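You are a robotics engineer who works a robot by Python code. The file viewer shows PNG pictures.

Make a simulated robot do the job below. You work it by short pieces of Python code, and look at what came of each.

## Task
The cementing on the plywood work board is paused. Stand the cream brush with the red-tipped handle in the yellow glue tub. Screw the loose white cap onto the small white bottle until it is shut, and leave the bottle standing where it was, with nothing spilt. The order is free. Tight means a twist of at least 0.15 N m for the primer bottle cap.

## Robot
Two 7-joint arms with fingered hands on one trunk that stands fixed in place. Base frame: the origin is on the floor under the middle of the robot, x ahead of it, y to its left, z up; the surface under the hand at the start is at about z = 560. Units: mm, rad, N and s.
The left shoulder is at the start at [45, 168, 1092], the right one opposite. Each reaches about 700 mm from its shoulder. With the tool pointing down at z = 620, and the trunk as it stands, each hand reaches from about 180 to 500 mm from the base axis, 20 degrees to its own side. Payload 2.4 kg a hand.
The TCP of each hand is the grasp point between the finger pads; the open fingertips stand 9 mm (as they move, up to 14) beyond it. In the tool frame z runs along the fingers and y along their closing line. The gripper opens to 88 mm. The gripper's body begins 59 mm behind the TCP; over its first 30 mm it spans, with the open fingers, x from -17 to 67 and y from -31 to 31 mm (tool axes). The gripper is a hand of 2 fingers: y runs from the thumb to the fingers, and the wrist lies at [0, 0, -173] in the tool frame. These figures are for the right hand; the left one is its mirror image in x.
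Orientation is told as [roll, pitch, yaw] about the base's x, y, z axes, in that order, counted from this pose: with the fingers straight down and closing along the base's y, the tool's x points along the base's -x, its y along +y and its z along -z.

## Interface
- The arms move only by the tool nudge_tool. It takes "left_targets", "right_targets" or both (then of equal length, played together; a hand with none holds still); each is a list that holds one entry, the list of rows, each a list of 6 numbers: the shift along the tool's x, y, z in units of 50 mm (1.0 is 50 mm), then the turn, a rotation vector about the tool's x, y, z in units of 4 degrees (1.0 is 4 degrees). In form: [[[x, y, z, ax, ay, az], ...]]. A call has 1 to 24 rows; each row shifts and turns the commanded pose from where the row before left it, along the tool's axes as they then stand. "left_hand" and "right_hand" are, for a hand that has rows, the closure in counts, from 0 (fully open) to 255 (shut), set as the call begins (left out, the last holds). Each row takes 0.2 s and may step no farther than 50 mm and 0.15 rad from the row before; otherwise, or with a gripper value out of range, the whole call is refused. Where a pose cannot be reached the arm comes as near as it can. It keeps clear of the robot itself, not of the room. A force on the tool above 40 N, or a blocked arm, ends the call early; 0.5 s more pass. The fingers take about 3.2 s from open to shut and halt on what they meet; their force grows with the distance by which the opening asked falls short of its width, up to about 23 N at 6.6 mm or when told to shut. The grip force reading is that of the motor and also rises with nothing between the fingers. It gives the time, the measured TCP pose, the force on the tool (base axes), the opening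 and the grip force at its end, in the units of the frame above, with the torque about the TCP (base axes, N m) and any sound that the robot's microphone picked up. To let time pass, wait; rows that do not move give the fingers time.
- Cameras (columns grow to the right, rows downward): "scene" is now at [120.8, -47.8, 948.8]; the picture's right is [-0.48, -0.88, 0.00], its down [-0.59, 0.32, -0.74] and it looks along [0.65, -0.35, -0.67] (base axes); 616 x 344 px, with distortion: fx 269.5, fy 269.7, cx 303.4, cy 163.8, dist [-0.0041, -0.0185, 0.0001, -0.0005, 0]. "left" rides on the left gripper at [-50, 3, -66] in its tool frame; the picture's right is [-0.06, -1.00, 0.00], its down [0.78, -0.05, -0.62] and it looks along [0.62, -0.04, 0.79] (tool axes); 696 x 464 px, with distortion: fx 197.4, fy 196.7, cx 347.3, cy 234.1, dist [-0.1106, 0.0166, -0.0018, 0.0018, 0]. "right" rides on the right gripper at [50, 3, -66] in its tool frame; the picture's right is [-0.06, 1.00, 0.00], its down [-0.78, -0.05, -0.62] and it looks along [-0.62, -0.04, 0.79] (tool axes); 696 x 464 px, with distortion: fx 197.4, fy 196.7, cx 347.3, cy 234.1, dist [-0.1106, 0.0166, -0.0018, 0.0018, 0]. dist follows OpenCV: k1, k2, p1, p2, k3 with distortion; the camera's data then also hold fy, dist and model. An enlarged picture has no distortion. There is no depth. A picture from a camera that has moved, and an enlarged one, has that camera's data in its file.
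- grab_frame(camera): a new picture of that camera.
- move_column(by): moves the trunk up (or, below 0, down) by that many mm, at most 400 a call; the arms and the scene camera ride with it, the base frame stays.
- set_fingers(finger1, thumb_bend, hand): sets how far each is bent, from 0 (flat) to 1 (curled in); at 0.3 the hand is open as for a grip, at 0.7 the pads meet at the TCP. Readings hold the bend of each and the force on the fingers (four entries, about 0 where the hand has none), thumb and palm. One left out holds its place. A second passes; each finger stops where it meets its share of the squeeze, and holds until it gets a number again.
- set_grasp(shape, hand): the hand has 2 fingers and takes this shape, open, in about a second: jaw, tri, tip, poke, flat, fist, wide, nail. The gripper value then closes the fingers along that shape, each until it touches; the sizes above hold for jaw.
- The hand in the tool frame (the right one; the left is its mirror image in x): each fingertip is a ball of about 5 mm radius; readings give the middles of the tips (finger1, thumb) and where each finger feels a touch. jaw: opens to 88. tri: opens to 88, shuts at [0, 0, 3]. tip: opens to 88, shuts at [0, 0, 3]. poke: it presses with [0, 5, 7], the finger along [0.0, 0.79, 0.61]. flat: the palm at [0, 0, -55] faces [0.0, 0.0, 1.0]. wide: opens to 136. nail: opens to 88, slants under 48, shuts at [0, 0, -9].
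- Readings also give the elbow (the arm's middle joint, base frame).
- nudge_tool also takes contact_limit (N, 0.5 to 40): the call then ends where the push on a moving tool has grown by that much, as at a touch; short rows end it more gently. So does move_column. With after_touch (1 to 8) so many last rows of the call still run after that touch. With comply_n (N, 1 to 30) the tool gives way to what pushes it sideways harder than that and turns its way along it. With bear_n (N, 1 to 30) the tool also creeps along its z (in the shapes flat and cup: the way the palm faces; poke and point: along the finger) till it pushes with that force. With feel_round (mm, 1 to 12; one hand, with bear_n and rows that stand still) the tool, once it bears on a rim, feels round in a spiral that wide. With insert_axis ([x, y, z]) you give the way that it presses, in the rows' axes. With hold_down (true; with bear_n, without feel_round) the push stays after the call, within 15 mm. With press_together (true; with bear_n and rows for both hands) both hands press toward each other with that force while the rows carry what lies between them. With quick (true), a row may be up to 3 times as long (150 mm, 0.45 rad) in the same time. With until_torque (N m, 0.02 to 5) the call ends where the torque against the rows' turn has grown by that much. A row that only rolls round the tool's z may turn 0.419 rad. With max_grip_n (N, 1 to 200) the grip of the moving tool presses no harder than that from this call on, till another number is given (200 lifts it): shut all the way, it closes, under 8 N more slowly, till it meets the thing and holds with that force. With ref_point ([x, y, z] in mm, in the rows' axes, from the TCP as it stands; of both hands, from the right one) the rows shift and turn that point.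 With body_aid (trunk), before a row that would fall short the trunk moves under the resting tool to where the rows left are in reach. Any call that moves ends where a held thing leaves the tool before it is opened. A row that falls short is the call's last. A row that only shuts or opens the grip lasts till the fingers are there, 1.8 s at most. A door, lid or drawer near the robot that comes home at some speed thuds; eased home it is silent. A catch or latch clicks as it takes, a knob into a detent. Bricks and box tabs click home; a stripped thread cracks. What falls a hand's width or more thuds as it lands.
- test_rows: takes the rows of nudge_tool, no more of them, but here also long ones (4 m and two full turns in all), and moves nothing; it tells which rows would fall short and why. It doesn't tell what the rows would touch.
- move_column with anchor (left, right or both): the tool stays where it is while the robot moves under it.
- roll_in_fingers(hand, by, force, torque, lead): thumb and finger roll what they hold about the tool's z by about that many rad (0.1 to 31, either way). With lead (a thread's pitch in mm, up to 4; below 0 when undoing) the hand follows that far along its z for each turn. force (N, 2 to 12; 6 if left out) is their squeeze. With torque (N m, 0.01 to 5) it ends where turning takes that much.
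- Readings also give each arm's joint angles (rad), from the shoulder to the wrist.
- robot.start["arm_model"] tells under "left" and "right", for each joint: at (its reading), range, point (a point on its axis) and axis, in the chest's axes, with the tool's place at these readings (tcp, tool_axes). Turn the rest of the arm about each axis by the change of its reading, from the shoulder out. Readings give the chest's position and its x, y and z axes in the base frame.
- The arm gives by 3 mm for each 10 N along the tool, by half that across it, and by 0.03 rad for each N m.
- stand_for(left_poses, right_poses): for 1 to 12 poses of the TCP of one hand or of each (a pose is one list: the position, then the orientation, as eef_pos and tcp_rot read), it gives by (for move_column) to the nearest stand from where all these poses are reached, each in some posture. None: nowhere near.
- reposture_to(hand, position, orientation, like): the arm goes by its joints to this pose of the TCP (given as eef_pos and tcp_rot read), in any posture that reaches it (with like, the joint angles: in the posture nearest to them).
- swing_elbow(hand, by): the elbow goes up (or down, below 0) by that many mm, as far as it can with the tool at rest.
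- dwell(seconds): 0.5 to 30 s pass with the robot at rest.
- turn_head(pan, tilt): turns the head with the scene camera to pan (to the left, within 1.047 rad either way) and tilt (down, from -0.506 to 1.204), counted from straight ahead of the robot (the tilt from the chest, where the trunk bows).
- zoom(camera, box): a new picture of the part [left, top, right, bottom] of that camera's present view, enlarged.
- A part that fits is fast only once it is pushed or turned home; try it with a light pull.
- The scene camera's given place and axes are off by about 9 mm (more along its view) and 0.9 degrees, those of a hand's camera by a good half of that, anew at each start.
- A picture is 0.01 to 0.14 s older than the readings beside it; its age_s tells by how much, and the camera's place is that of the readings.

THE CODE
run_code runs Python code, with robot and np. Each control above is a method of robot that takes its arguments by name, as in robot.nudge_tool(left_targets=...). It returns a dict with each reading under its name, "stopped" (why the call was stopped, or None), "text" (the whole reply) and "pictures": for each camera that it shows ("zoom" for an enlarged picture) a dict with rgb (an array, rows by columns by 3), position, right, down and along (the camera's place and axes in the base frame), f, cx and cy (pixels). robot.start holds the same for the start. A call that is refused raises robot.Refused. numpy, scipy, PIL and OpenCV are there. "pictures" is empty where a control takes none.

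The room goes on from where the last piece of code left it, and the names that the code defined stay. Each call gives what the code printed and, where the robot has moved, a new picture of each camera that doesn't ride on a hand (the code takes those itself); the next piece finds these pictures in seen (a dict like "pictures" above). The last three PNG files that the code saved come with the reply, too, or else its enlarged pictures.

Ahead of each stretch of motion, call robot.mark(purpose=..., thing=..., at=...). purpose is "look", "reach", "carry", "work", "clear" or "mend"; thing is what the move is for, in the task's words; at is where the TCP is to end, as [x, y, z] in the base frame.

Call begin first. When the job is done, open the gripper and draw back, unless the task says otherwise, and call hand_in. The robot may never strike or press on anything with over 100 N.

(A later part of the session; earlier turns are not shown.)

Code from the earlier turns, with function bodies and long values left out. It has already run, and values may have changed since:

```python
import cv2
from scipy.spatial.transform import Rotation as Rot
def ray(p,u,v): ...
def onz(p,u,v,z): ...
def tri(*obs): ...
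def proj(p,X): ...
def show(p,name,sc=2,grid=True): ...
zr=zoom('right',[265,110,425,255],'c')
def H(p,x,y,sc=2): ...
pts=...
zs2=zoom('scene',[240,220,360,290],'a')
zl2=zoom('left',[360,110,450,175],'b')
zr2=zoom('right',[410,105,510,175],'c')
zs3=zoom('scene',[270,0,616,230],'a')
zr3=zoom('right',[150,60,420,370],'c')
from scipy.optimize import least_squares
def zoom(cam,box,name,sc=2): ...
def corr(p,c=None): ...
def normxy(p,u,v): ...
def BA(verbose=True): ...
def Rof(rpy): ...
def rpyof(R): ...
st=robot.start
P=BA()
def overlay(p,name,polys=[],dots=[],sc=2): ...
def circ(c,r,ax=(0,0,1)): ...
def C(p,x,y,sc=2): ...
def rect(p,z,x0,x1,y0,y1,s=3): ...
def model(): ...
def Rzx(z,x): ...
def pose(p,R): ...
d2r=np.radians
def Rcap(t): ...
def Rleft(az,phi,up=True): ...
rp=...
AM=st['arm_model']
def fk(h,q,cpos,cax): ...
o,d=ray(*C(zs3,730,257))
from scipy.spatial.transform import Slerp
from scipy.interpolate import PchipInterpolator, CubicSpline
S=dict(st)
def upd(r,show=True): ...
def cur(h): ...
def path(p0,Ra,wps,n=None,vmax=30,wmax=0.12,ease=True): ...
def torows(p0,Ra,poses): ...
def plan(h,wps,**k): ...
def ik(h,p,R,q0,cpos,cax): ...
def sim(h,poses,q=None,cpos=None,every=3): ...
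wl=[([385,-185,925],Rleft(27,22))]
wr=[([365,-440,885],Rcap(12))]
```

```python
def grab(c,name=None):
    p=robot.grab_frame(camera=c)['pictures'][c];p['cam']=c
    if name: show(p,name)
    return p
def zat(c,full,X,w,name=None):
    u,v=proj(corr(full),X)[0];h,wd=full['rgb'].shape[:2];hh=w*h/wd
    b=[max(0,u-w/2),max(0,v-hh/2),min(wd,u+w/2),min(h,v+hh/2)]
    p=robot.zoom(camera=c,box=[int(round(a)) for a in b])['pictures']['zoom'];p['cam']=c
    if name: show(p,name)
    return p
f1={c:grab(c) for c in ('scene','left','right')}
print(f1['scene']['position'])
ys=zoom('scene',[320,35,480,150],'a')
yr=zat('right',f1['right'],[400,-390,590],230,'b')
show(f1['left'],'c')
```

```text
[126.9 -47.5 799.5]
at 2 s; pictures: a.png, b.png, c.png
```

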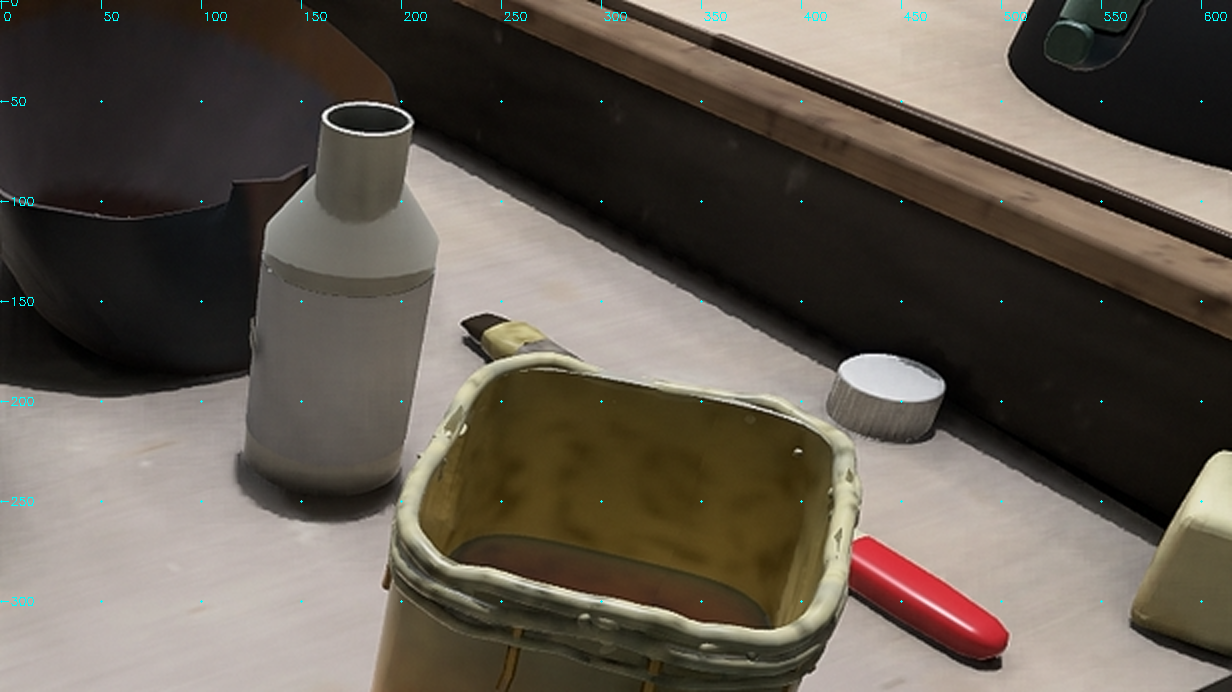

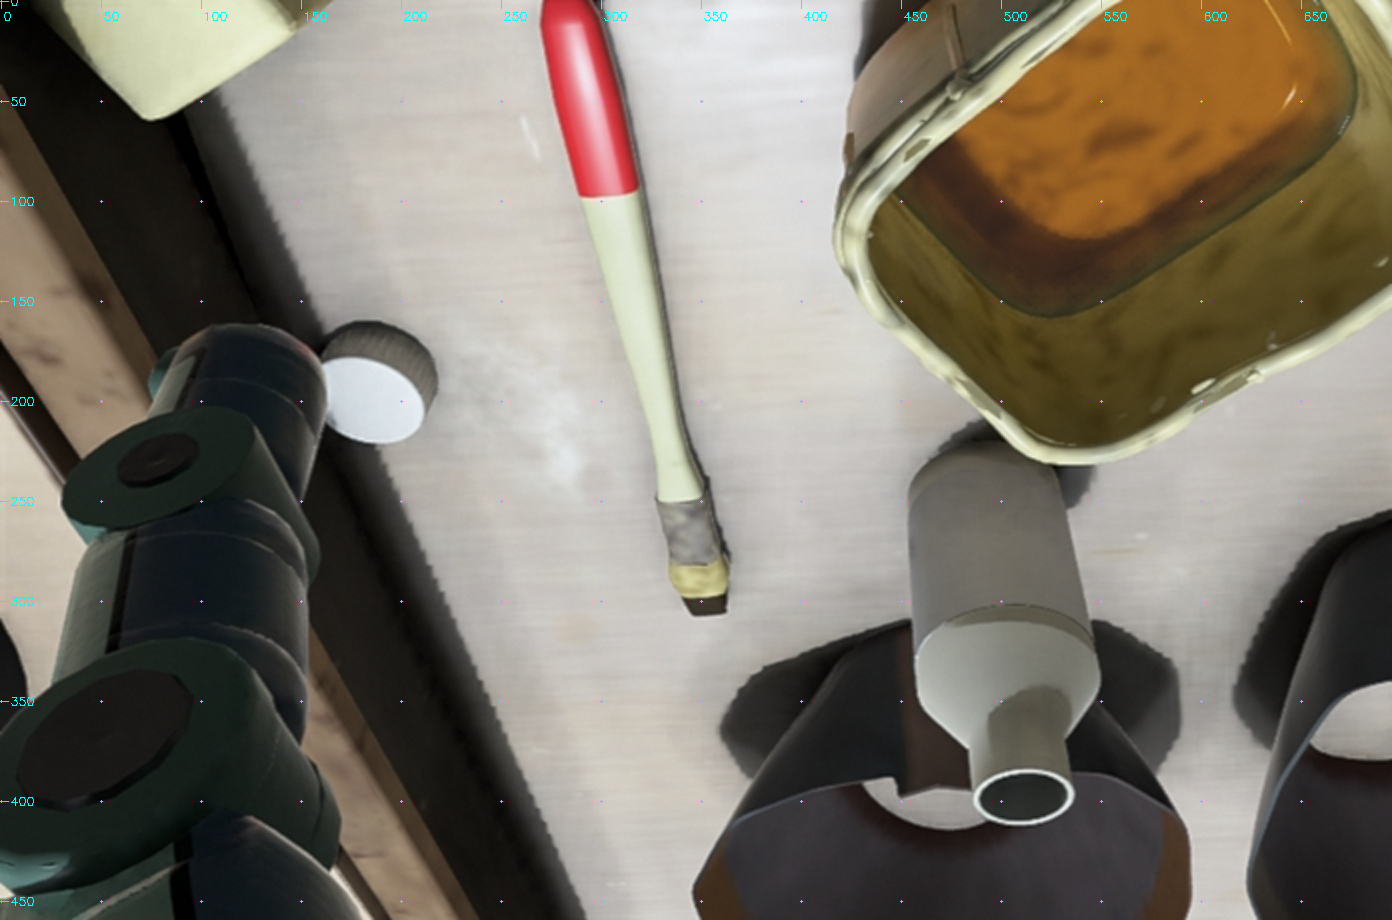

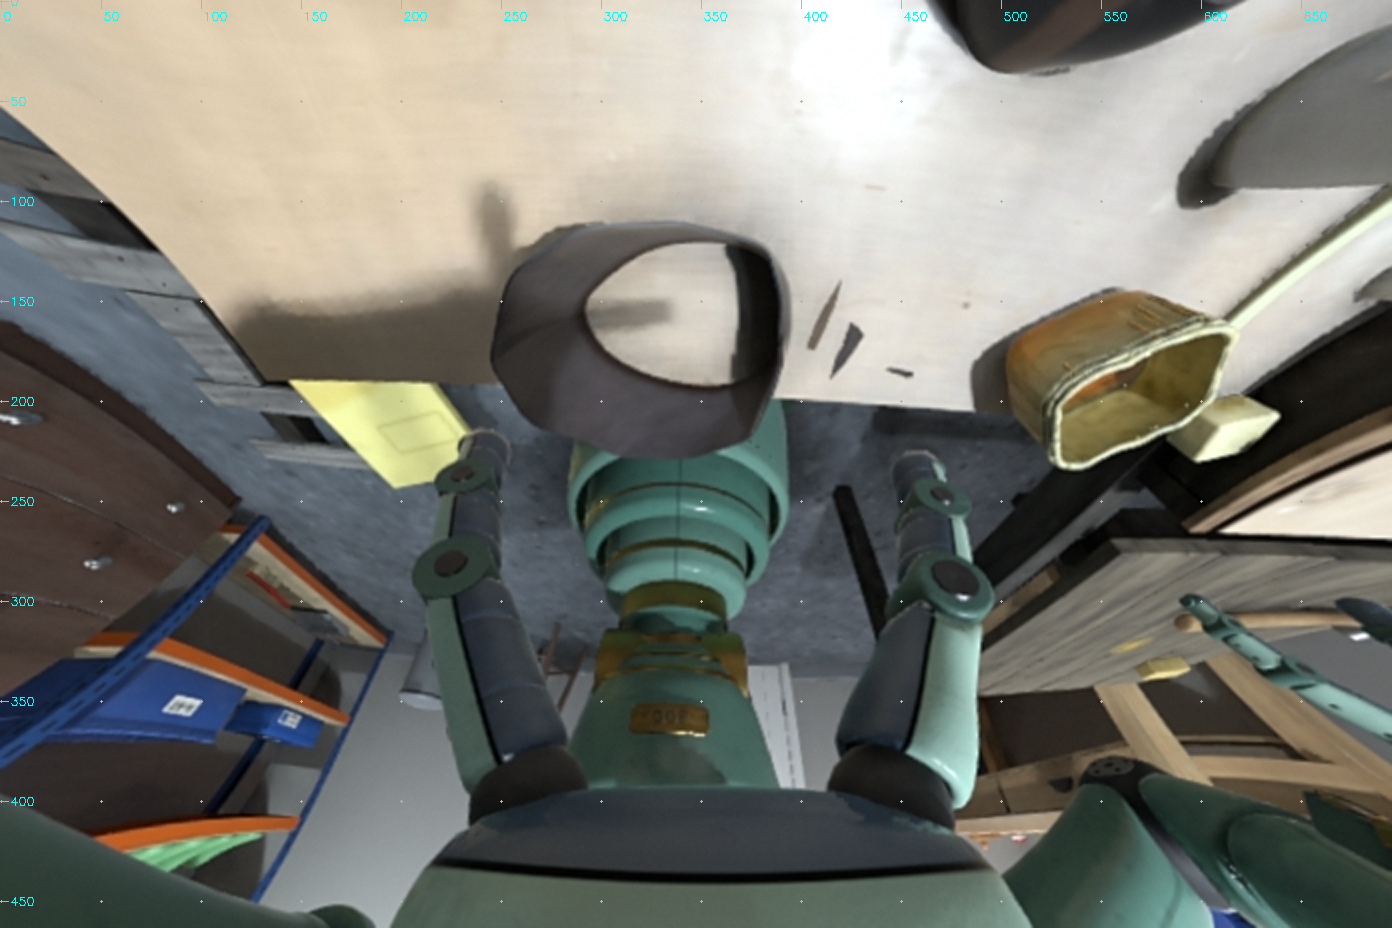

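```python
def patch(p,X,half,s=4):
    g=np.arange(-half*s,half*s+1)/s;A,B=np.meshgrid(g,g,indexing='ij')
    uv=proj(corr(p),np.stack([X[0]+A.ravel(),X[1]+B.ravel(),np.full(A.size,X[2])],1)).reshape(A.shape+(2,)).astype(np.float32)
    return cv2.GaussianBlur(cv2.remap(cv2.cvtColor(p['rgb'],cv2.COLOR_RGB2GRAY).astype(np.float32),uv[...,0],uv[...,1],cv2.INTER_LINEAR),(0,0),1.5)
def auto(c,full,names,w=110):
    for k in names:
        q=corr(full);d=P[k]-q['position']
        if d@q['along']/np.linalg.norm(d)<0.55: continue
        u,v=proj(q,P[k])[0];h,wd=full['rgb'].shape[:2]
        if not(15<u<wd-15 and 15<v<h-15): continue
        p=zat(c,full,P[k],w)
        rp_,ru,rv=[o for o in pts[k] if o[0]['cam']=='right'][0]
        X=onz(corr(rp_),ru,rv,P[k][2])
        m=cv2.matchTemplate(patch(p,X,20),patch(rp_,X,10),cv2.TM_CCOEFF_NORMED);i,j=np.unravel_index(m.argmax(),m.shape)
        dd=np.array([i/4-10,j/4-10,0]);print(c,k,round(float(m.max()),2),dd[:2])
        if m.max()>0.88: pts[k].append((p,*proj(corr(p),X+dd)[0]))
LM=['spot','s1','s2','s3','s4','s5','white','spot2','tc']
for c in f1: auto(c,f1[c],LM)
pts['neck']+=[H(ys,367,118),H(yr,1023,797)]
pts['cap']+=[H(ys,891,378)]
pts['redline']+=[H(yr,609,195)];pts['ferr']+=[H(yr,679,500)];pts['tip']+=[H(yr,709,614)]
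P=BA()
th=0.318;cax3=[[np.cos(th),0,-np.sin(th)],[0,1,0],[np.sin(th),0,np.cos(th)]];cpos3=np.array([81,-1.2,794.])
def ike(h,p,R,q0,ez,cpos,cax):
    rg=np.array(AM[h]['range']);q0=np.clip(q0,rg[:,0]+1e-3,rg[:,1]-1e-3)
    def f(q):
        t,Rt,J=fk(h,q,cpos,cax);return np.r_[t-p,200*Rot.from_matrix(Rt@R.T).as_rotvec(),.1*(q-q0),0.05*(J[3,2]-ez)]
    s=least_squares(f,q0,bounds=(rg[:,0],rg[:,1]));J=fk(h,s.x,cpos,cax)[2];print(s.x.round(2),round(np.linalg.norm(s.fun[:6]),1),'elbow',J[3].round(),'wrist',J[5].round());return s.x
for ez in (680,740,800):
    ike('left',np.array([452,-315,595]),Rleft(27,12),[1.14,0.24,-1.39,1.87,0.43,-0.71,2.27],ez,cpos3,cax3)
    ike('right',np.array([389,-485,571]),Rcap(12),[-0.3,1.3,.6,1.8,1.4,-1.5,.3],ez,cpos3,cax3)
    ike('right',np.array([452,-315,665]),Rcap(0),[-0.3,1.3,.6,1.8,1.4,-1.5,.3],ez,cpos3,cax3)
```

```text
scene spot 0.99 [-0.5   1.75]
scene s1 0.98 [-1.75  1.5 ]
scene s2 0.99 [0.   1.75]
scene s3 1.0 [-0.25  2.  ]
scene s4 0.98 [-0.5  2.5]
scene s5 0.97 [-0.5  2. ]
scene white 0.99 [0.25 3.  ]
scene spot2 0.32 [ 0.  -9.5]
left spot 1.0 [0.5  0.25]
left s1 0.99 [1. 0.]
left s2 1.0 [1.5 0.5]
left s3 1.0 [1.25 0.25]
left s4 1.0 [1.5 0.5]
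left s5 1.0 [1.5  0.25]
right spot 0.43 [-0.75 -1.25]
right s1 0.99 [-0.75 -2.5 ]
right s2 1.0 [-0.75 -2.25]
right s3 1.0 [-1.5 -2.5]
right s4 1.0 [-0.75 -2.  ]
right s5 1.0 [-1.  -2.5]
right white 1.0 [-0.25 -2.  ]
right spot2 0.45 [-5.75  3.75]
cost 29.15426990320902 180 z [560.275 636.056] [2.139 2.438]
scene [  0.9  -0.9 -27.3] [ 0.34 -0.67 -0.64]
left [-0.8 -0.1  0.3] [ 0.11  0.1  -0.  ]
right [-0.8  0.   3.8] [ 0.3  -0.69  0.09]
neck [ 452.4 -317.3  663.2] [2.6 2.3 2.2]
cap [ 390.4 -488.7  574.5] [2.8 2.5 2.4]
redline [ 334.3 -410.6  570.2] [2.8 2.4 2.9]
ferr [ 438.4 -410.7  570. ] [3.  2.6 3. ]
tip [ 495.2 -410.8  567.4] [3.2 2.6 2.9]
spot [ 340.4 -193.1  560.6] [2.4 2.2 2.2]
s1 [ 348.2 -100.   561.1] [2.4 2.2 2.2]
s2 [ 320.4 -114.6  561.3] [2.4 2.2 2.2]
s3 [ 274.7 -113.2  561.2] [2.4 2.2 2.1]
s4 [ 287.  -152.9  561.2] [2.4 2.2 2.1]
s5 [ 285.4 -177.4  561.2] [2.4 2.1 2.1]
white [ 224.6 -548.2  636.2] [2.9 2.5 2.4]
tc [ 188.1 -523.4  636. ] [2.9 2.5 2.5]
tfar [1143.9 -526.2  636.1] [6.3 4.6 2.5]
tfar2 [ 1162.5 -1179.4   636. ] [9.5 9.5 2.5]
spot2 [ 828.9 -349.8  560.4] [3.7 3.2 2.2]
rail [ 183.2 -498.6  630.3] [3.1 4.3 4.8]
railfar [1147.  -504.9  628.4] [18.7  7.2  6.9]
[ 1.45 -0.24 -1.67  1.19 -0.2  -0.38  3.  ] 0.0 elbow [328.  78. 677.] wrist [ 375. -164.  631.]
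[-1.15  1.64  1.28  1.56  1.37 -1.4   0.09] 0.0 elbow [ 142. -435.  786.] wrist [ 389. -449.  740.]
[-1.15  1.95  1.61  1.68  1.63 -1.7   0.5 ] 0.0 elbow [ 221. -409.  804.] wrist [ 452. -315.  838.]
[ 1.45 -0.24 -1.67  1.19 -0.19 -0.38  3.  ] 0.3 elbow [328.  78. 678.] wrist [ 375. -164.  631.]
[-1.15  1.64  1.28  1.56  1.37 -1.4   0.09] 0.0 elbow [ 142. -435.  786.] wrist [ 389. -449.  740.]
[-1.15  1.95  1.61  1.68  1.63 -1.7   0.5 ] 0.0 elbow [ 222. -409.  804.] wrist [ 452. -315.  838.]
[ 1.45 -0.24 -1.67  1.19 -0.19 -0.38  3.  ] 0.6 elbow [328.  78. 678.] wrist [ 375. -164.  632.]
[-0.59  1.67  0.65  1.56  1.43 -1.34  0.11] 0.0 elbow [ 146. -435.  800.] wrist [ 389. -449.  740.]
[-1.15  1.95  1.61  1.68  1.63 -1.7   0.5 ] 0.0 elbow [ 222. -409.  804.] wrist [ 452. -315.  838.]
at 2 s; pictures: 084_zoom.png, 085_zoom.png, 086_zoom.png
```

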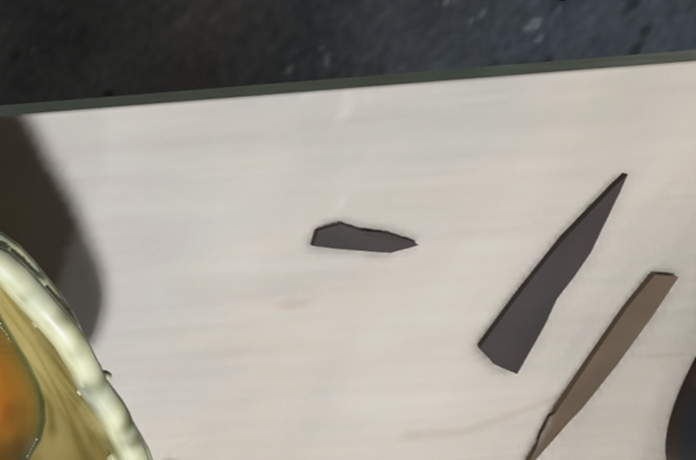

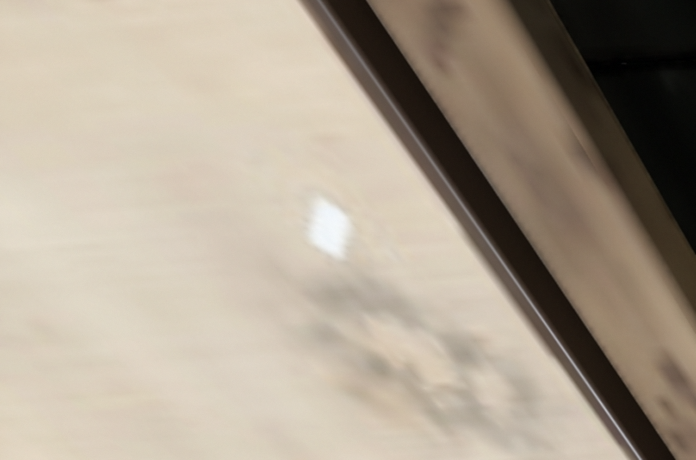

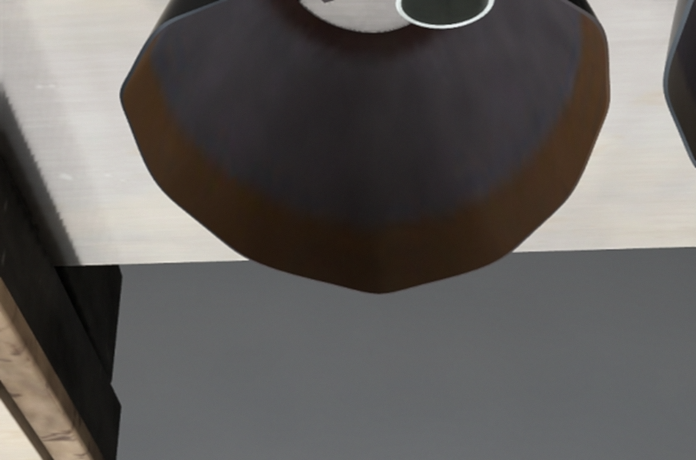

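```python
def stand(by):
    th=0.212+0.107*by/150;return np.array([55.1+26*by/150,-1.2,943.8-by]),[[np.cos(th),0,-np.sin(th)],[0,1,0],[np.sin(th),0,np.cos(th)]]
for by in (60,100,140):
  print('by',by)
  for ez in (720,800):
    ike('left',np.array([452,-317,608]),Rleft(27,30,False),[1.14,0.24,-1.39,1.87,0.43,-0.71,-.9],ez,*stand(by))
  ike('right',np.array([390,-488,569]),Rcap(12),[-0.3,1.3,.6,1.8,1.4,-1.5,.3],800,*stand(by))
  ike('right',np.array([452,-317,665]),Rcap(0),[-0.3,1.3,.6,1.8,1.4,-1.5,.3],800,*stand(by))
print(robot.stand_for(left_poses=[pose([452,-317,608],Rleft(27,30,False))],right_poses=[pose([390,-488,569],Rcap(12))])['text'])
ql=ike('left',np.array([390,-185,730]),Rleft(27,35,False),[1.2,0.24,-1.39,1.87,0.43,-0.71,-.9],820,*stand(0))
q0=np.array(S['left_joint angles']);tot=0;Rp=None
for u in np.linspace(0,1,9):
    t,R,J=fk('left',q0+(ql-q0)*u,*stand(0))
    if Rp is not None: tot+=Rot.from_matrix(R@Rp.T).magnitude()
    Rp=R;print(t.round(),R[:,2].round(2),J[3].round(),round(tot,2))
```

```text
by 60
[ 1.15 -0.4  -1.33  0.82  0.62 -0.44 -1.39] 0.2 elbow [272.  38. 735.] wrist [ 384. -183.  695.]
[ 1.4  -0.4  -1.81  0.82  0.64 -0.29 -0.8 ] 0.3 elbow [297.  38. 776.] wrist [ 384. -183.  695.]
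[-1.15  1.88  0.76  1.33  1.55 -0.96  0.12] 0.0 elbow [ 183. -420.  877.] wrist [ 390. -452.  738.]
[ 1.15  1.04 -0.79  1.6   1.25 -1.76  0.41] 0.0 elbow [ 215. -390.  800.] wrist [ 452. -317.  838.]
by 100
[ 1.34 -0.33 -1.49  1.01  0.6  -0.53 -1.08] 0.0 elbow [304.  53. 720.] wrist [ 384. -183.  695.]
[ 1.71 -0.4  -2.04  1.02  0.53 -0.31 -0.28] 0.0 elbow [324.  40. 793.] wrist [ 384. -183.  695.]
[-1.15  1.74  1.02  1.44  1.43 -1.18  0.11] 0.0 elbow [ 159. -430.  835.] wrist [ 390. -452.  738.]
[-1.15  1.97  1.38  1.65  1.62 -1.51  0.47] 0.0 elbow [ 218. -406.  853.] wrist [ 452. -317.  838.]
by 140
[ 1.56 -0.3  -1.61  1.15  0.66 -0.57 -0.84] 0.0 elbow [332.  61. 720.] wrist [ 384. -183.  695.]
[ 1.93 -0.4  -2.08  1.15  0.57 -0.34 -0.11] 0.0 elbow [335.  41. 797.] wrist [ 384. -183.  695.]
[-0.96  1.67  1.02  1.53  1.4  -1.33  0.09] 0.0 elbow [ 147. -434.  800.] wrist [ 390. -452.  738.]
[-1.15  1.95  1.57  1.68  1.62 -1.67  0.49] 0.0 elbow [ 220. -409.  813.] wrist [ 452. -317.  838.]
by: -100.0
[ 1.31  0.19 -1.52  1.85  0.54 -0.85 -0.85] 0.0 elbow [314. 192. 820.] wrist [326. -59. 829.]
[364.  -5. 762.] [-0.1  -0.01 -0.99] [318. 219. 838.] 0
[374. -30. 749.] [-0.01 -0.09 -1.  ] [318. 216. 836.] 0.49
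[385. -54. 739.] [ 0.08 -0.18 -0.98] [318. 212. 834.] 1.0
[394. -77. 731.] [ 0.17 -0.27 -0.95] [317. 209. 831.] 1.52
[ 401. -100.  727.] [ 0.25 -0.36 -0.9 ] [317. 205. 829.] 2.06
[ 405. -122.  725.] [ 0.32 -0.46 -0.83] [316. 202. 827.] 2.61
[ 405. -144.  725.] [ 0.36 -0.55 -0.75] [316. 198. 825.] 3.18
[ 400. -165.  727.] [ 0.38 -0.64 -0.67] [315. 195. 822.] 3.75
[ 390. -185.  730.] [ 0.37 -0.73 -0.57] [314. 192. 820.] 4.34
at 2 s; pictures: scene
```

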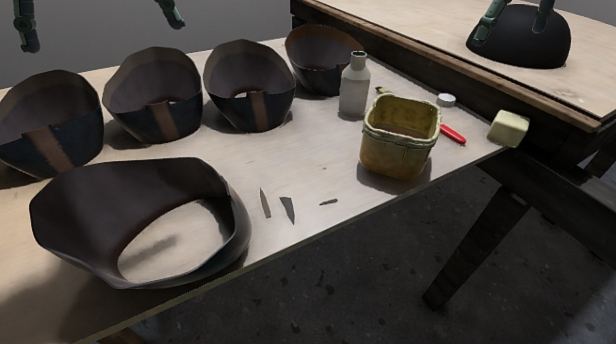

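```python
def jpath(h,q1,pT,RT,n,cpos,cax):
    q0=np.array(S[h+'_joint angles']);p0,Ra=cur(h);t0,R0_,_=fk(h,q0,cpos,cax);t1,R1,_=fk(h,q1,cpos,cax)
    w=np.ones(n);w[0]=w[-1]=.35;w[1]=w[-2]=.75;out=[]
    e0=Rot.from_matrix(Ra@R0_.T).as_rotvec();e1=Rot.from_matrix(RT@R1.T).as_rotvec()
    for u in np.cumsum(w)/w.sum():
        t,R,_=fk(h,q0+(q1-q0)*u,cpos,cax)
        out.append((t+(p0-t0)*(1-u)+(pT-t1)*u,(Rot.from_rotvec(e0*(1-u)+e1*u)*Rot.from_matrix(R)).as_matrix()))
    return out
L=torows(*cur('left'),jpath('left',ql,np.array([392,-195,720.]),Rleft(27,35,False),24,*stand(0)))
Rr=plan('right',[([389,-464,685],Rcap(12))],n=24)
t=robot.test_rows(left_targets=L,right_targets=Rr)['text'];print(t)
if t.startswith('every row'):
    robot.mark(purpose='reach',thing='loose white cap',at=[389,-464,685])
    r=upd(robot.nudge_tool(left_targets=L,right_targets=Rr,left_hand=45,right_hand=110,quick=True))
```

```text
every row is in reach
left fingertips at the last pose, as now bent (base frame): [[348.0, -218.0, 718.0], [436.0, -174.0, 719.0]]
right fingertips at the last pose, as now bent (base frame): [[438.0, -463.0, 682.0], [339.0, -463.0, 682.0]]
time: 8.3
left_eef_pos: [390.0, -193.3, 720.6]
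left_tcp_rot: [-0.013, 0.961, 2.027]
left_wrist_force: [0.0, -0.1, 0.3]
left_ft_torque: [0.0, -0.01, 0.01]
left_finger_gap: 72.3
left_grasp_force: 0.0
left_shape: jaw
left_bend: [0.37, 0.38]
left_finger forces: [0.1, 0.0, 0.1, 0.0, 0.1, 0.1]
left_fingertips: [[-0.9, 40.9, 4.4], [0.0, -42.1, 2.8]]
left_joint angles: [1.737, 0.084, -1.97, 1.822, 0.368, -0.635, -0.199]
left_elbow: [342.1, 163.9, 918.2]
right_eef_pos: [388.4, -462.4, 685.2]
right_tcp_rot: [-0.002, -0.203, -1.57]
right_wrist_force: [0.2, -0.4, -0.1]
right_ft_torque: [-0.01, 0.01, -0.02]
right_finger_gap: 50.0
right_grasp_force: 0.0
right_shape: jaw
right_bend: [0.47, 0.47]
right_finger forces: [0.1, 0.0, 0.1, 0.0, 0.0, 0.0]
right_fingertips: [[0.7, 30.3, 2.4], [1.3, -30.4, 3.0]]
right_joint angles: [0.539, 1.136, -0.199, 1.524, 0.944, -1.703, 0.014]
right_elbow: [135.6, -411.5, 835.3]
left joints allow a turn about the tool's z of: [4.189, -4.189]
right joints allow a turn about the tool's z of: [3.491, -3.142]
trunk travel left (down, up): [-173.0, 677.0]
chest position: [56.5, -1.3, 943.4]
chest axes: [[0.9774, 0.0004, -0.2116], [0.0, 1.0, 0.0019], [0.2116, -0.0018, 0.9774]]
head pan, tilt: [-0.497, 0.737]
at 8 s; pictures: scene
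```

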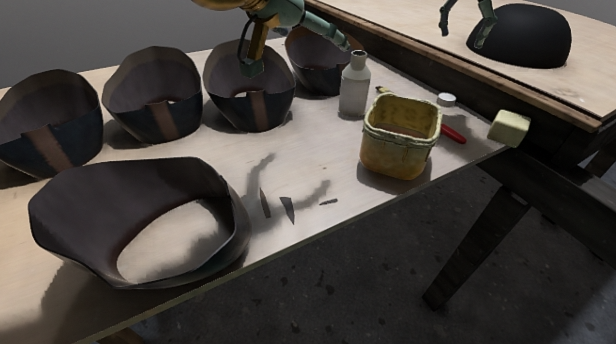

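```python
f2={c:grab(c) for c in ('scene','left','right')}
for c in ('left','right'): auto(c,f2[c],LM)
show(f2['right'],'a');show(f2['left'],'b')
xs=zoom('scene',[170,0,370,110],'c')
```

```text
left white 0.97 [3.25 0.5 ]
left spot2 0.77 [5.25 0.75]
left tc 0.87 [ 3.5 -1. ]
right white 0.99 [-4.   -1.75]
right tc 0.92 [-5.   -2.25]
at 8 s; pictures: a.png, b.png, c.png
```

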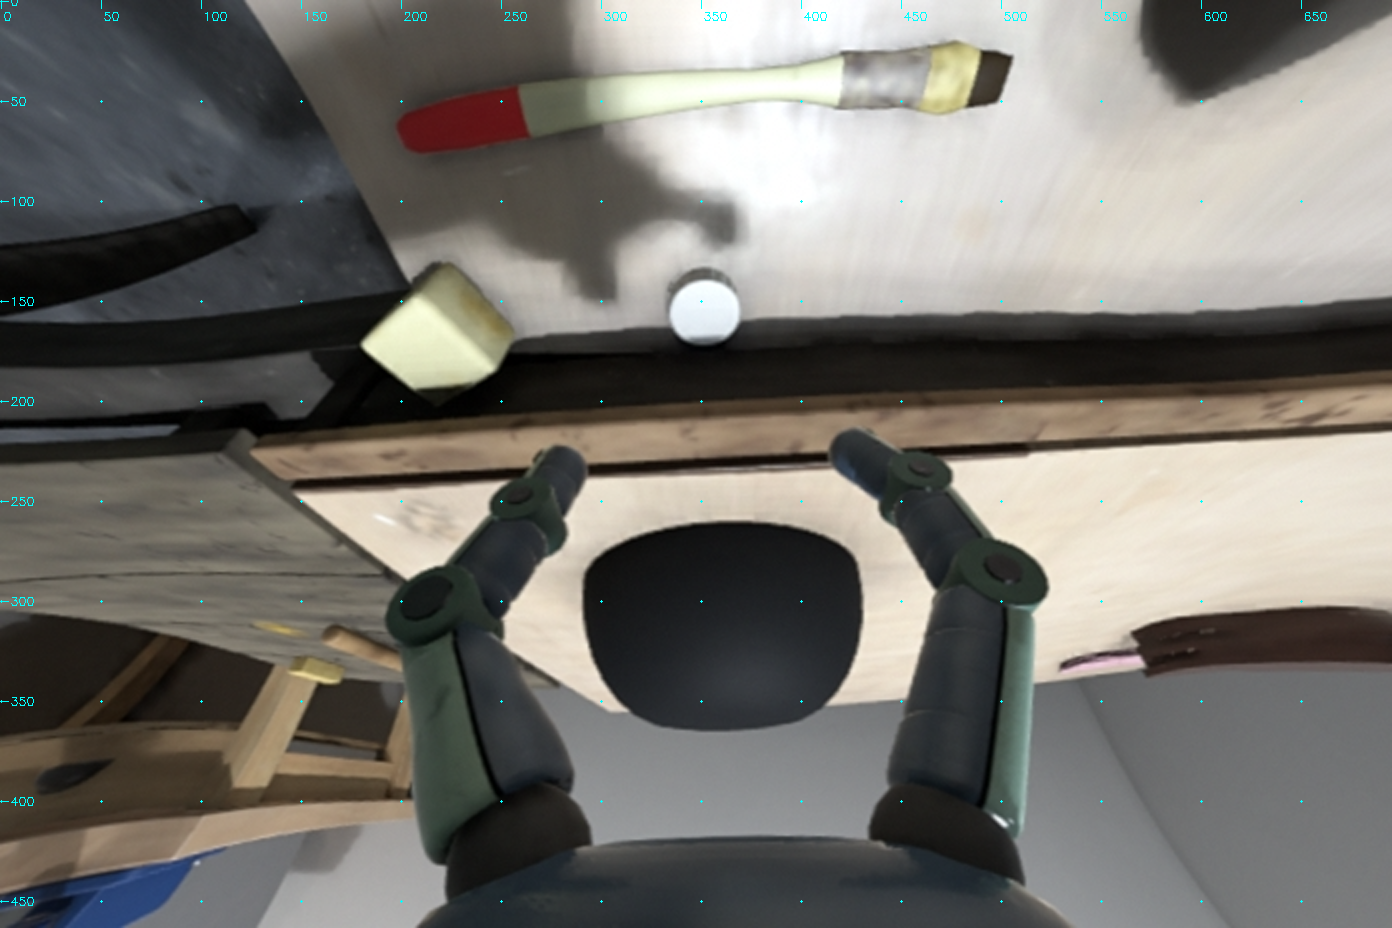

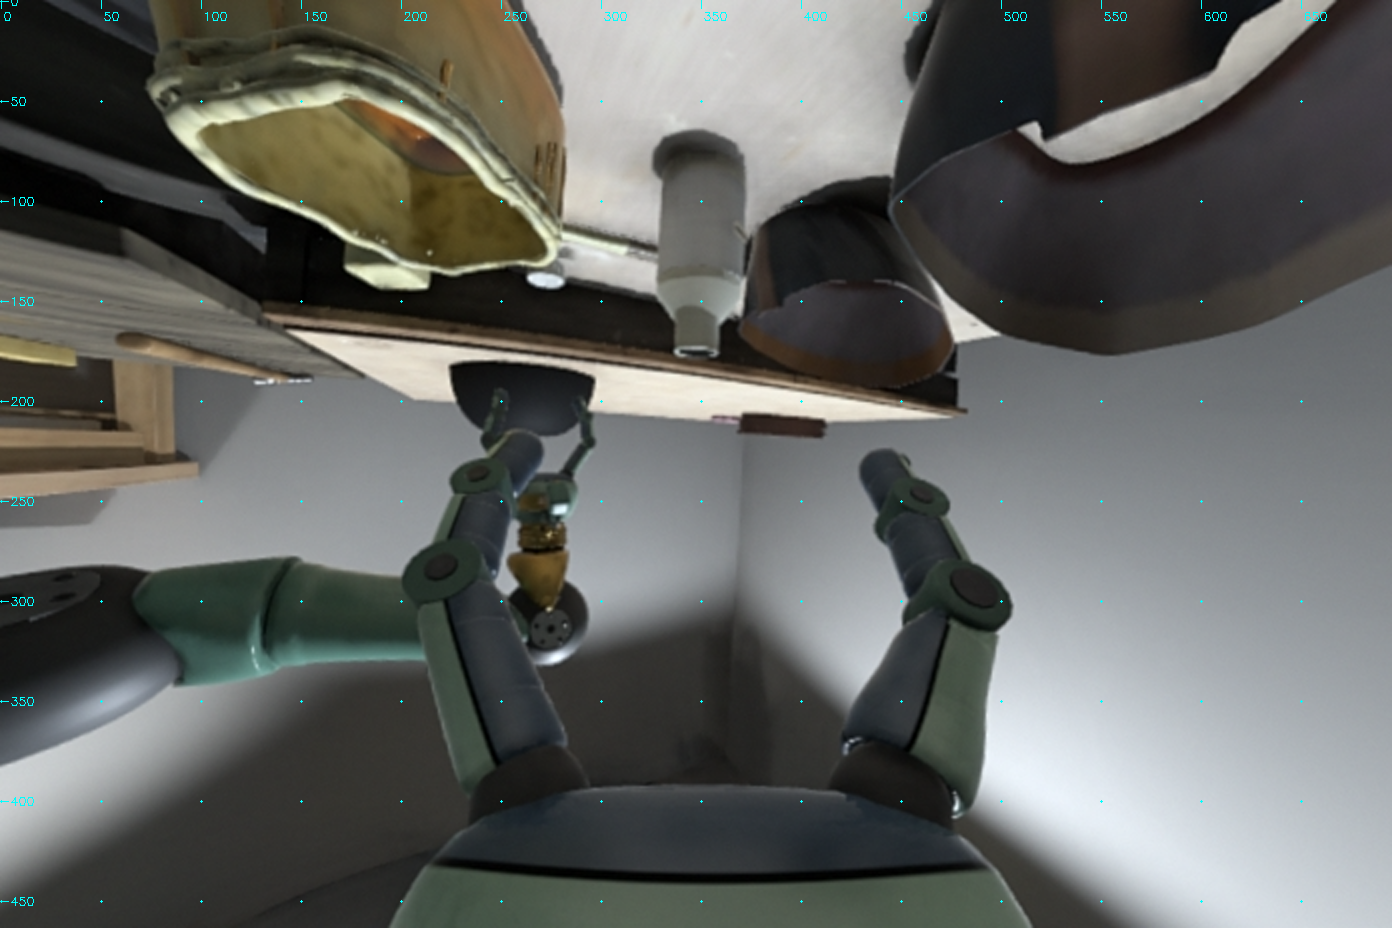

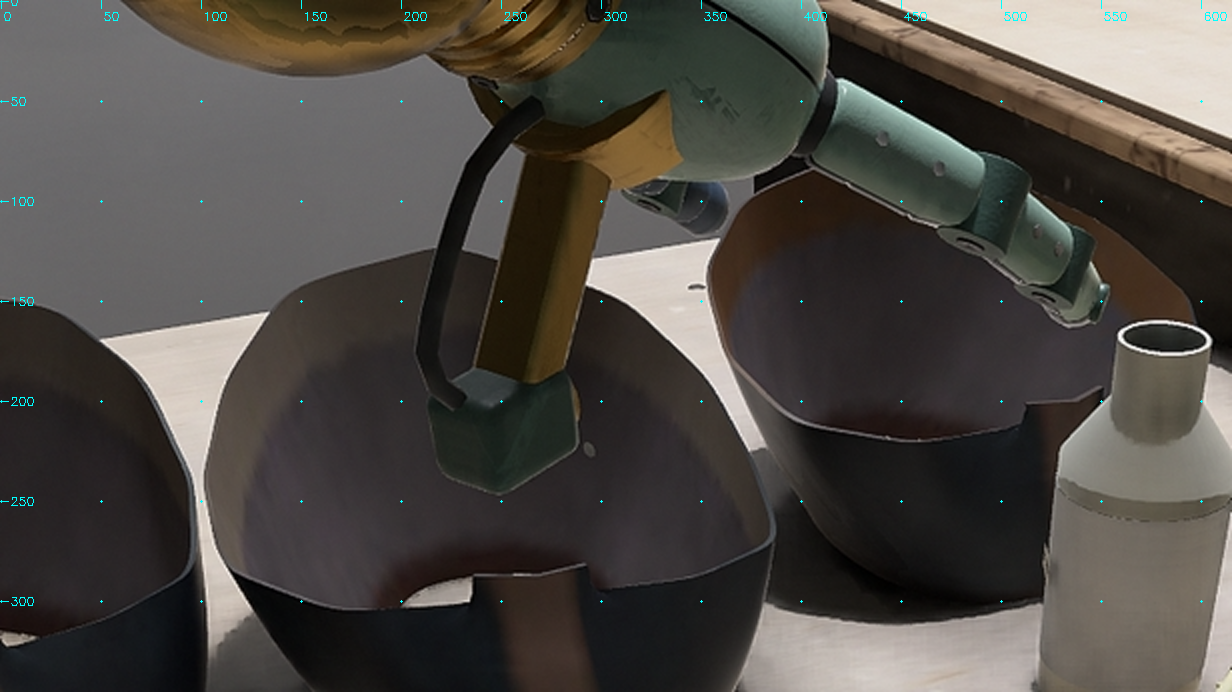

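```python
xr=zoom('right',[270,120,435,245],'a')
xl=zoom('left',[250,60,400,190],'b')
xr2=zoom('right',[190,5,520,110],'c')
```

```text
at 8 s; pictures: a.png, b.png, c.png
```

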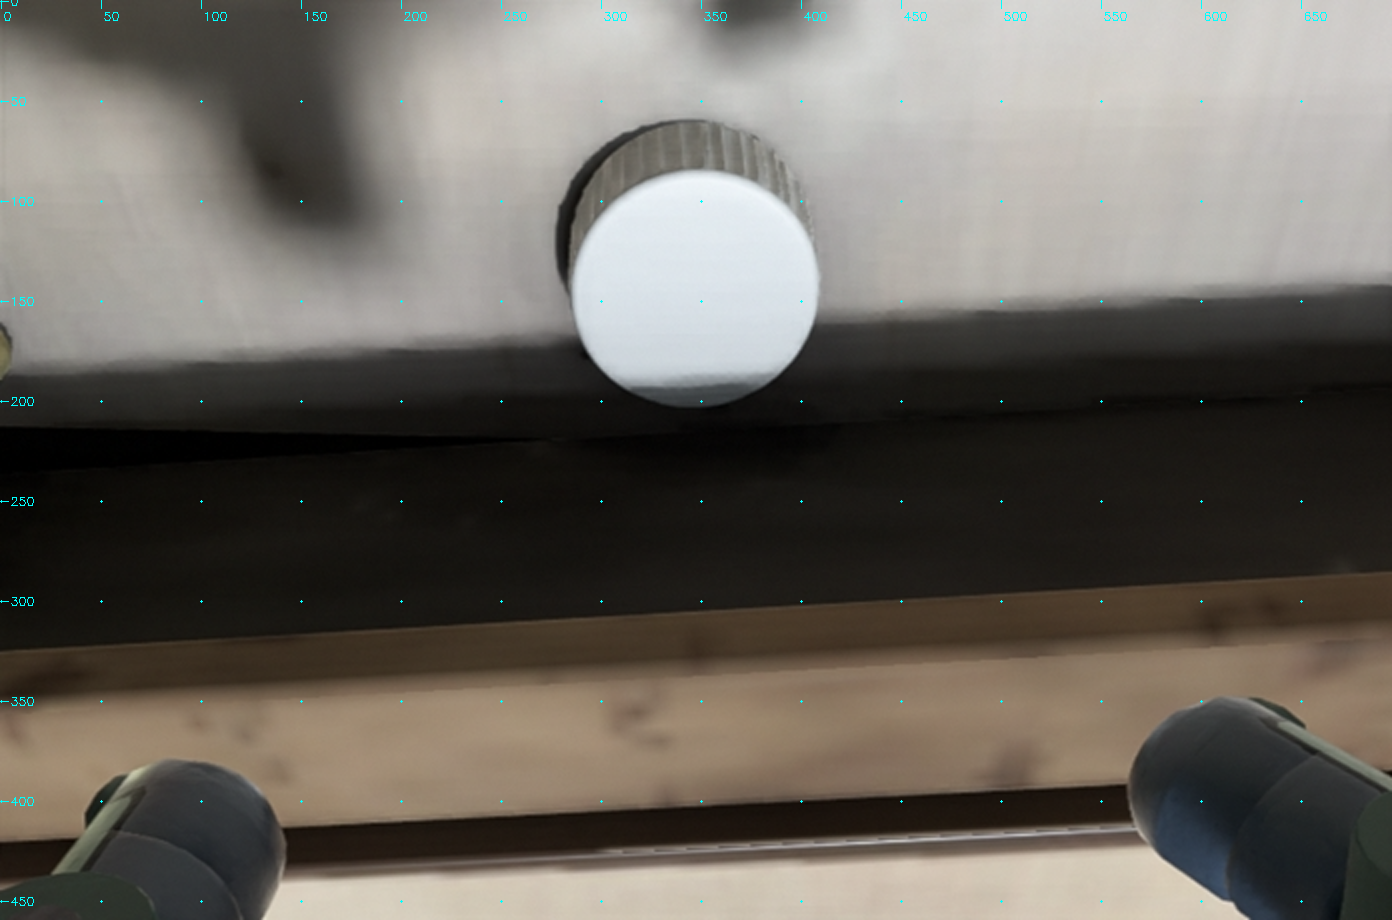

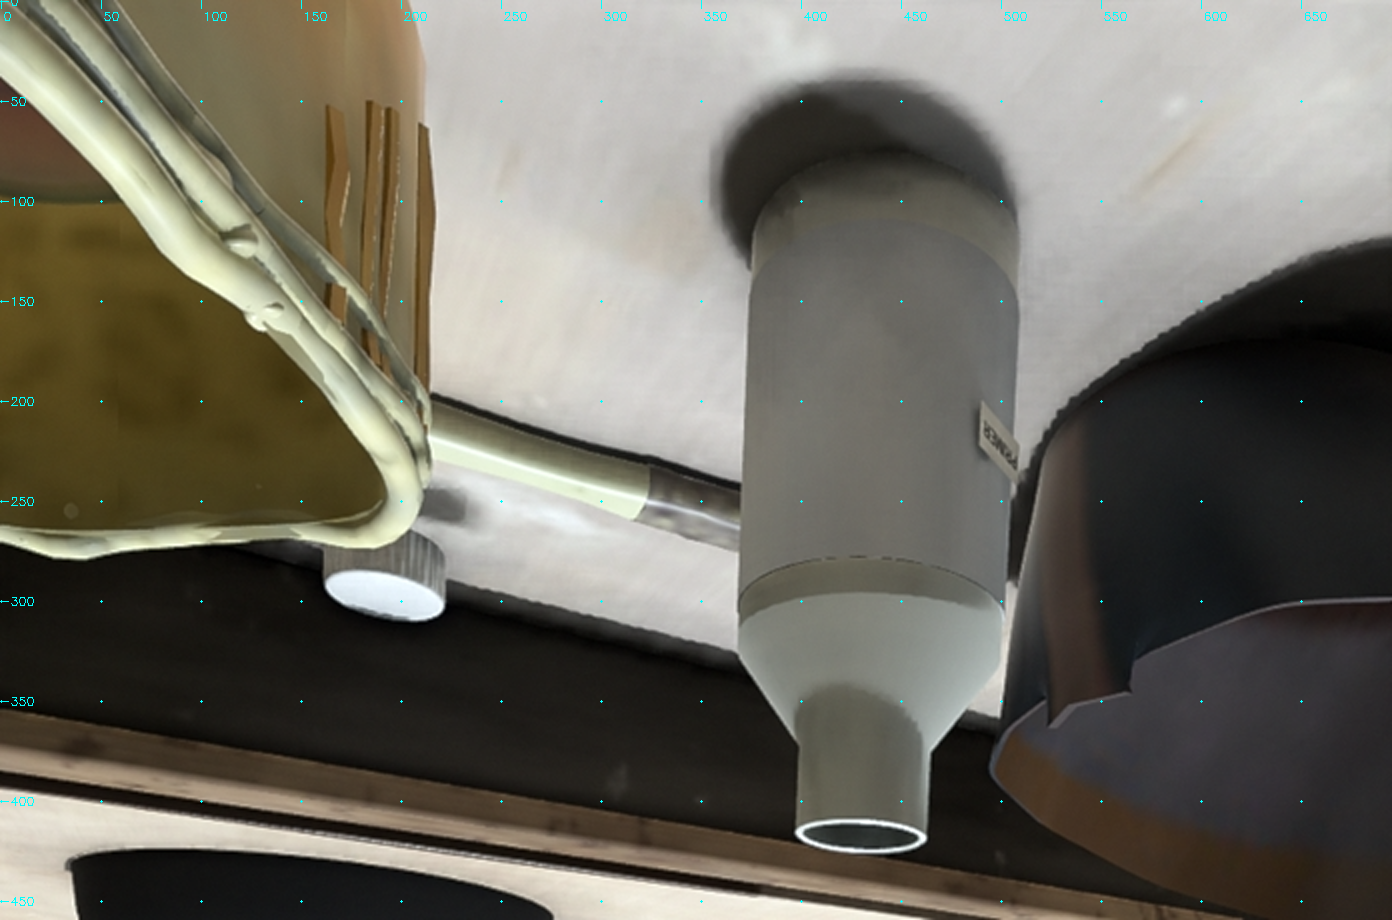

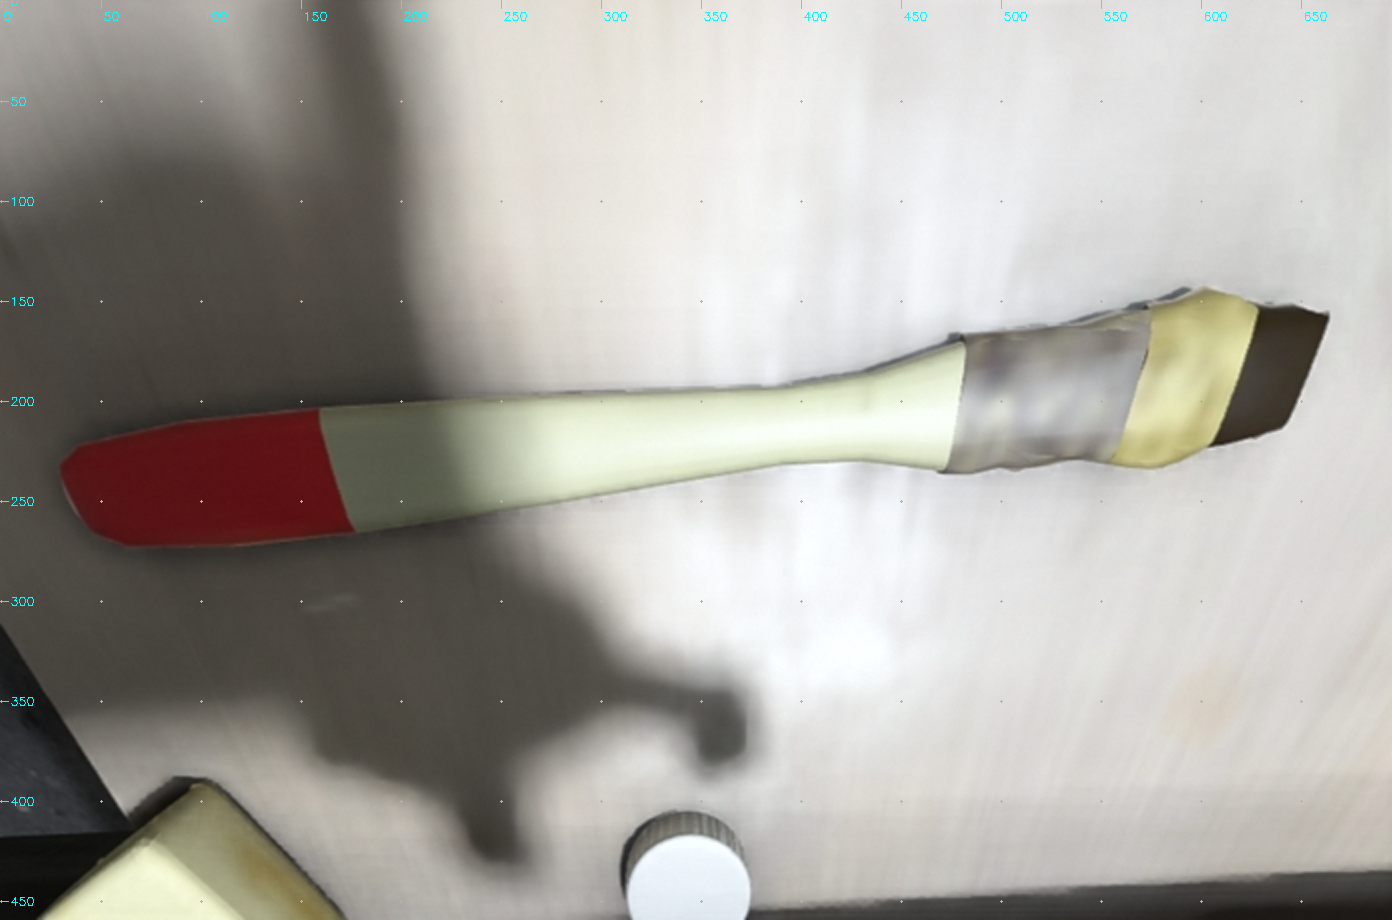

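```python
pts['neck']+=[H(xl,861,836)]
pts['cap']+=[H(xl,384,596),H(xr,696,289)]
pts['redline']+=[H(xr2,331,472)];pts['ferr']+=[H(xr2,959,408)];pts['tip']+=[H(xr2,1306,372)]
P=BA()
zb=P['spot'][2]
def linefit(obs):
    A=[];b=[]
    for p,x,y in obs:
        o,d=ray(*C(p,x,y));n=np.array([-d[2],d[1]]);n/=np.linalg.norm(n);A.append(n);b.append(n@o[1:])
    s=np.linalg.lstsq(np.array(A),np.array(b),rcond=None)[0];return s.round(1),(np.array(A)@s-b).round(1)
print('rail lower edge',linefit([(xr,700,611),(xl,400,771),(ys,900,184),(zr,262,600)]))
print('rail upper edge',linefit([(xr,700,672),(xl,400,800),(ys,900,160)]))
print('cap dia',np.linalg.norm(onz(*C(xr,572,294),P['cap'][2])-onz(*C(xr,820,284),P['cap'][2])))
o=onz(*C(xr,700,170),P['cap'][2]);oo,d=ray(*C(xr,697,121));print(o,oo+d*(o[1]-oo[1])/d[1])
print('neck dia',np.linalg.norm(onz(*C(xl,795,834),P['neck'][2])-onz(*C(xl,927,838),P['neck'][2])))
N=P['neck'];cp=P['cap']
def model():
    return [circ(N,12.3),circ([N[0],N[1],zb+2],24),circ([N[0],N[1],N[2]-36],24),circ([N[0],N[1],N[2]-22],12.3),circ(cp,15.3),circ([cp[0],cp[1],zb],15.3)]
overlay(xl,'a',model());overlay(xr,'b',model())
```

```text
cost 33.44007582291212 198 z [562.228 638.664] [1.649 1.675]
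scene [ -0.5  -1.5 -30.1] [ 0.37 -0.68 -0.66]
left [-3.2  1.9 -2.1] [ 0.12  0.11 -0.01]
right [-0.1  0.6  1.7] [ 0.24 -0.57  0.14]
neck [ 452.4 -315.8  665.3] [0.6 0.7 1.5]
cap [ 390.1 -486.9  576.7] [0.4 0.7 1.7]
redline [ 333.8 -409.1  572.5] [0.8 0.7 2.2]
ferr [ 438.3 -409.4  571.6] [1.2 0.9 2.4]
tip [ 495.2 -409.6  569. ] [1.6 1.  2.4]
spot [ 340.1 -191.4  562.5] [0.6 0.5 1.7]
s1 [347.9 -98.  563. ] [0.7 0.5 1.7]
s2 [ 320.  -112.6  563.2] [0.7 0.5 1.7]
s3 [ 274.2 -111.3  563.2] [0.7 0.5 1.7]
s4 [ 286.6 -151.1  563.1] [0.6 0.5 1.7]
s5 [ 285.  -175.6  563.2] [0.6 0.5 1.6]
white [ 224.3 -546.5  638.8] [0.6 0.6 1.7]
tc [ 187.8 -521.9  638.7] [0.7 0.7 1.7]
tfar [1144.2 -524.4  638.7] [4.5 2.5 1.7]
tfar2 [ 1159.5 -1174.6   638.6] [7.8 7.2 1.8]
spot2 [ 829.5 -348.   562.4] [2.  1.4 1.7]
rail [ 182.8 -496.8  632.8] [1.4 3.7 4.6]
railfar [1147.9 -503.2  630.8] [18.3  6.2  6.7]
rail lower edge (array([-497.4,  623.8]), array([ 0.7, -2.4,  2.5, -1. ]))
rail upper edge (array([-502.5,  629.4]), array([-0.4, -1. ,  1.3]))
cap dia 30.68243927247384
[ 391.37  -472.277  576.748] [ 391.317 -472.277  563.29 ]
neck dia 24.395714369315275
at 8 s; pictures: a.png, b.png
```

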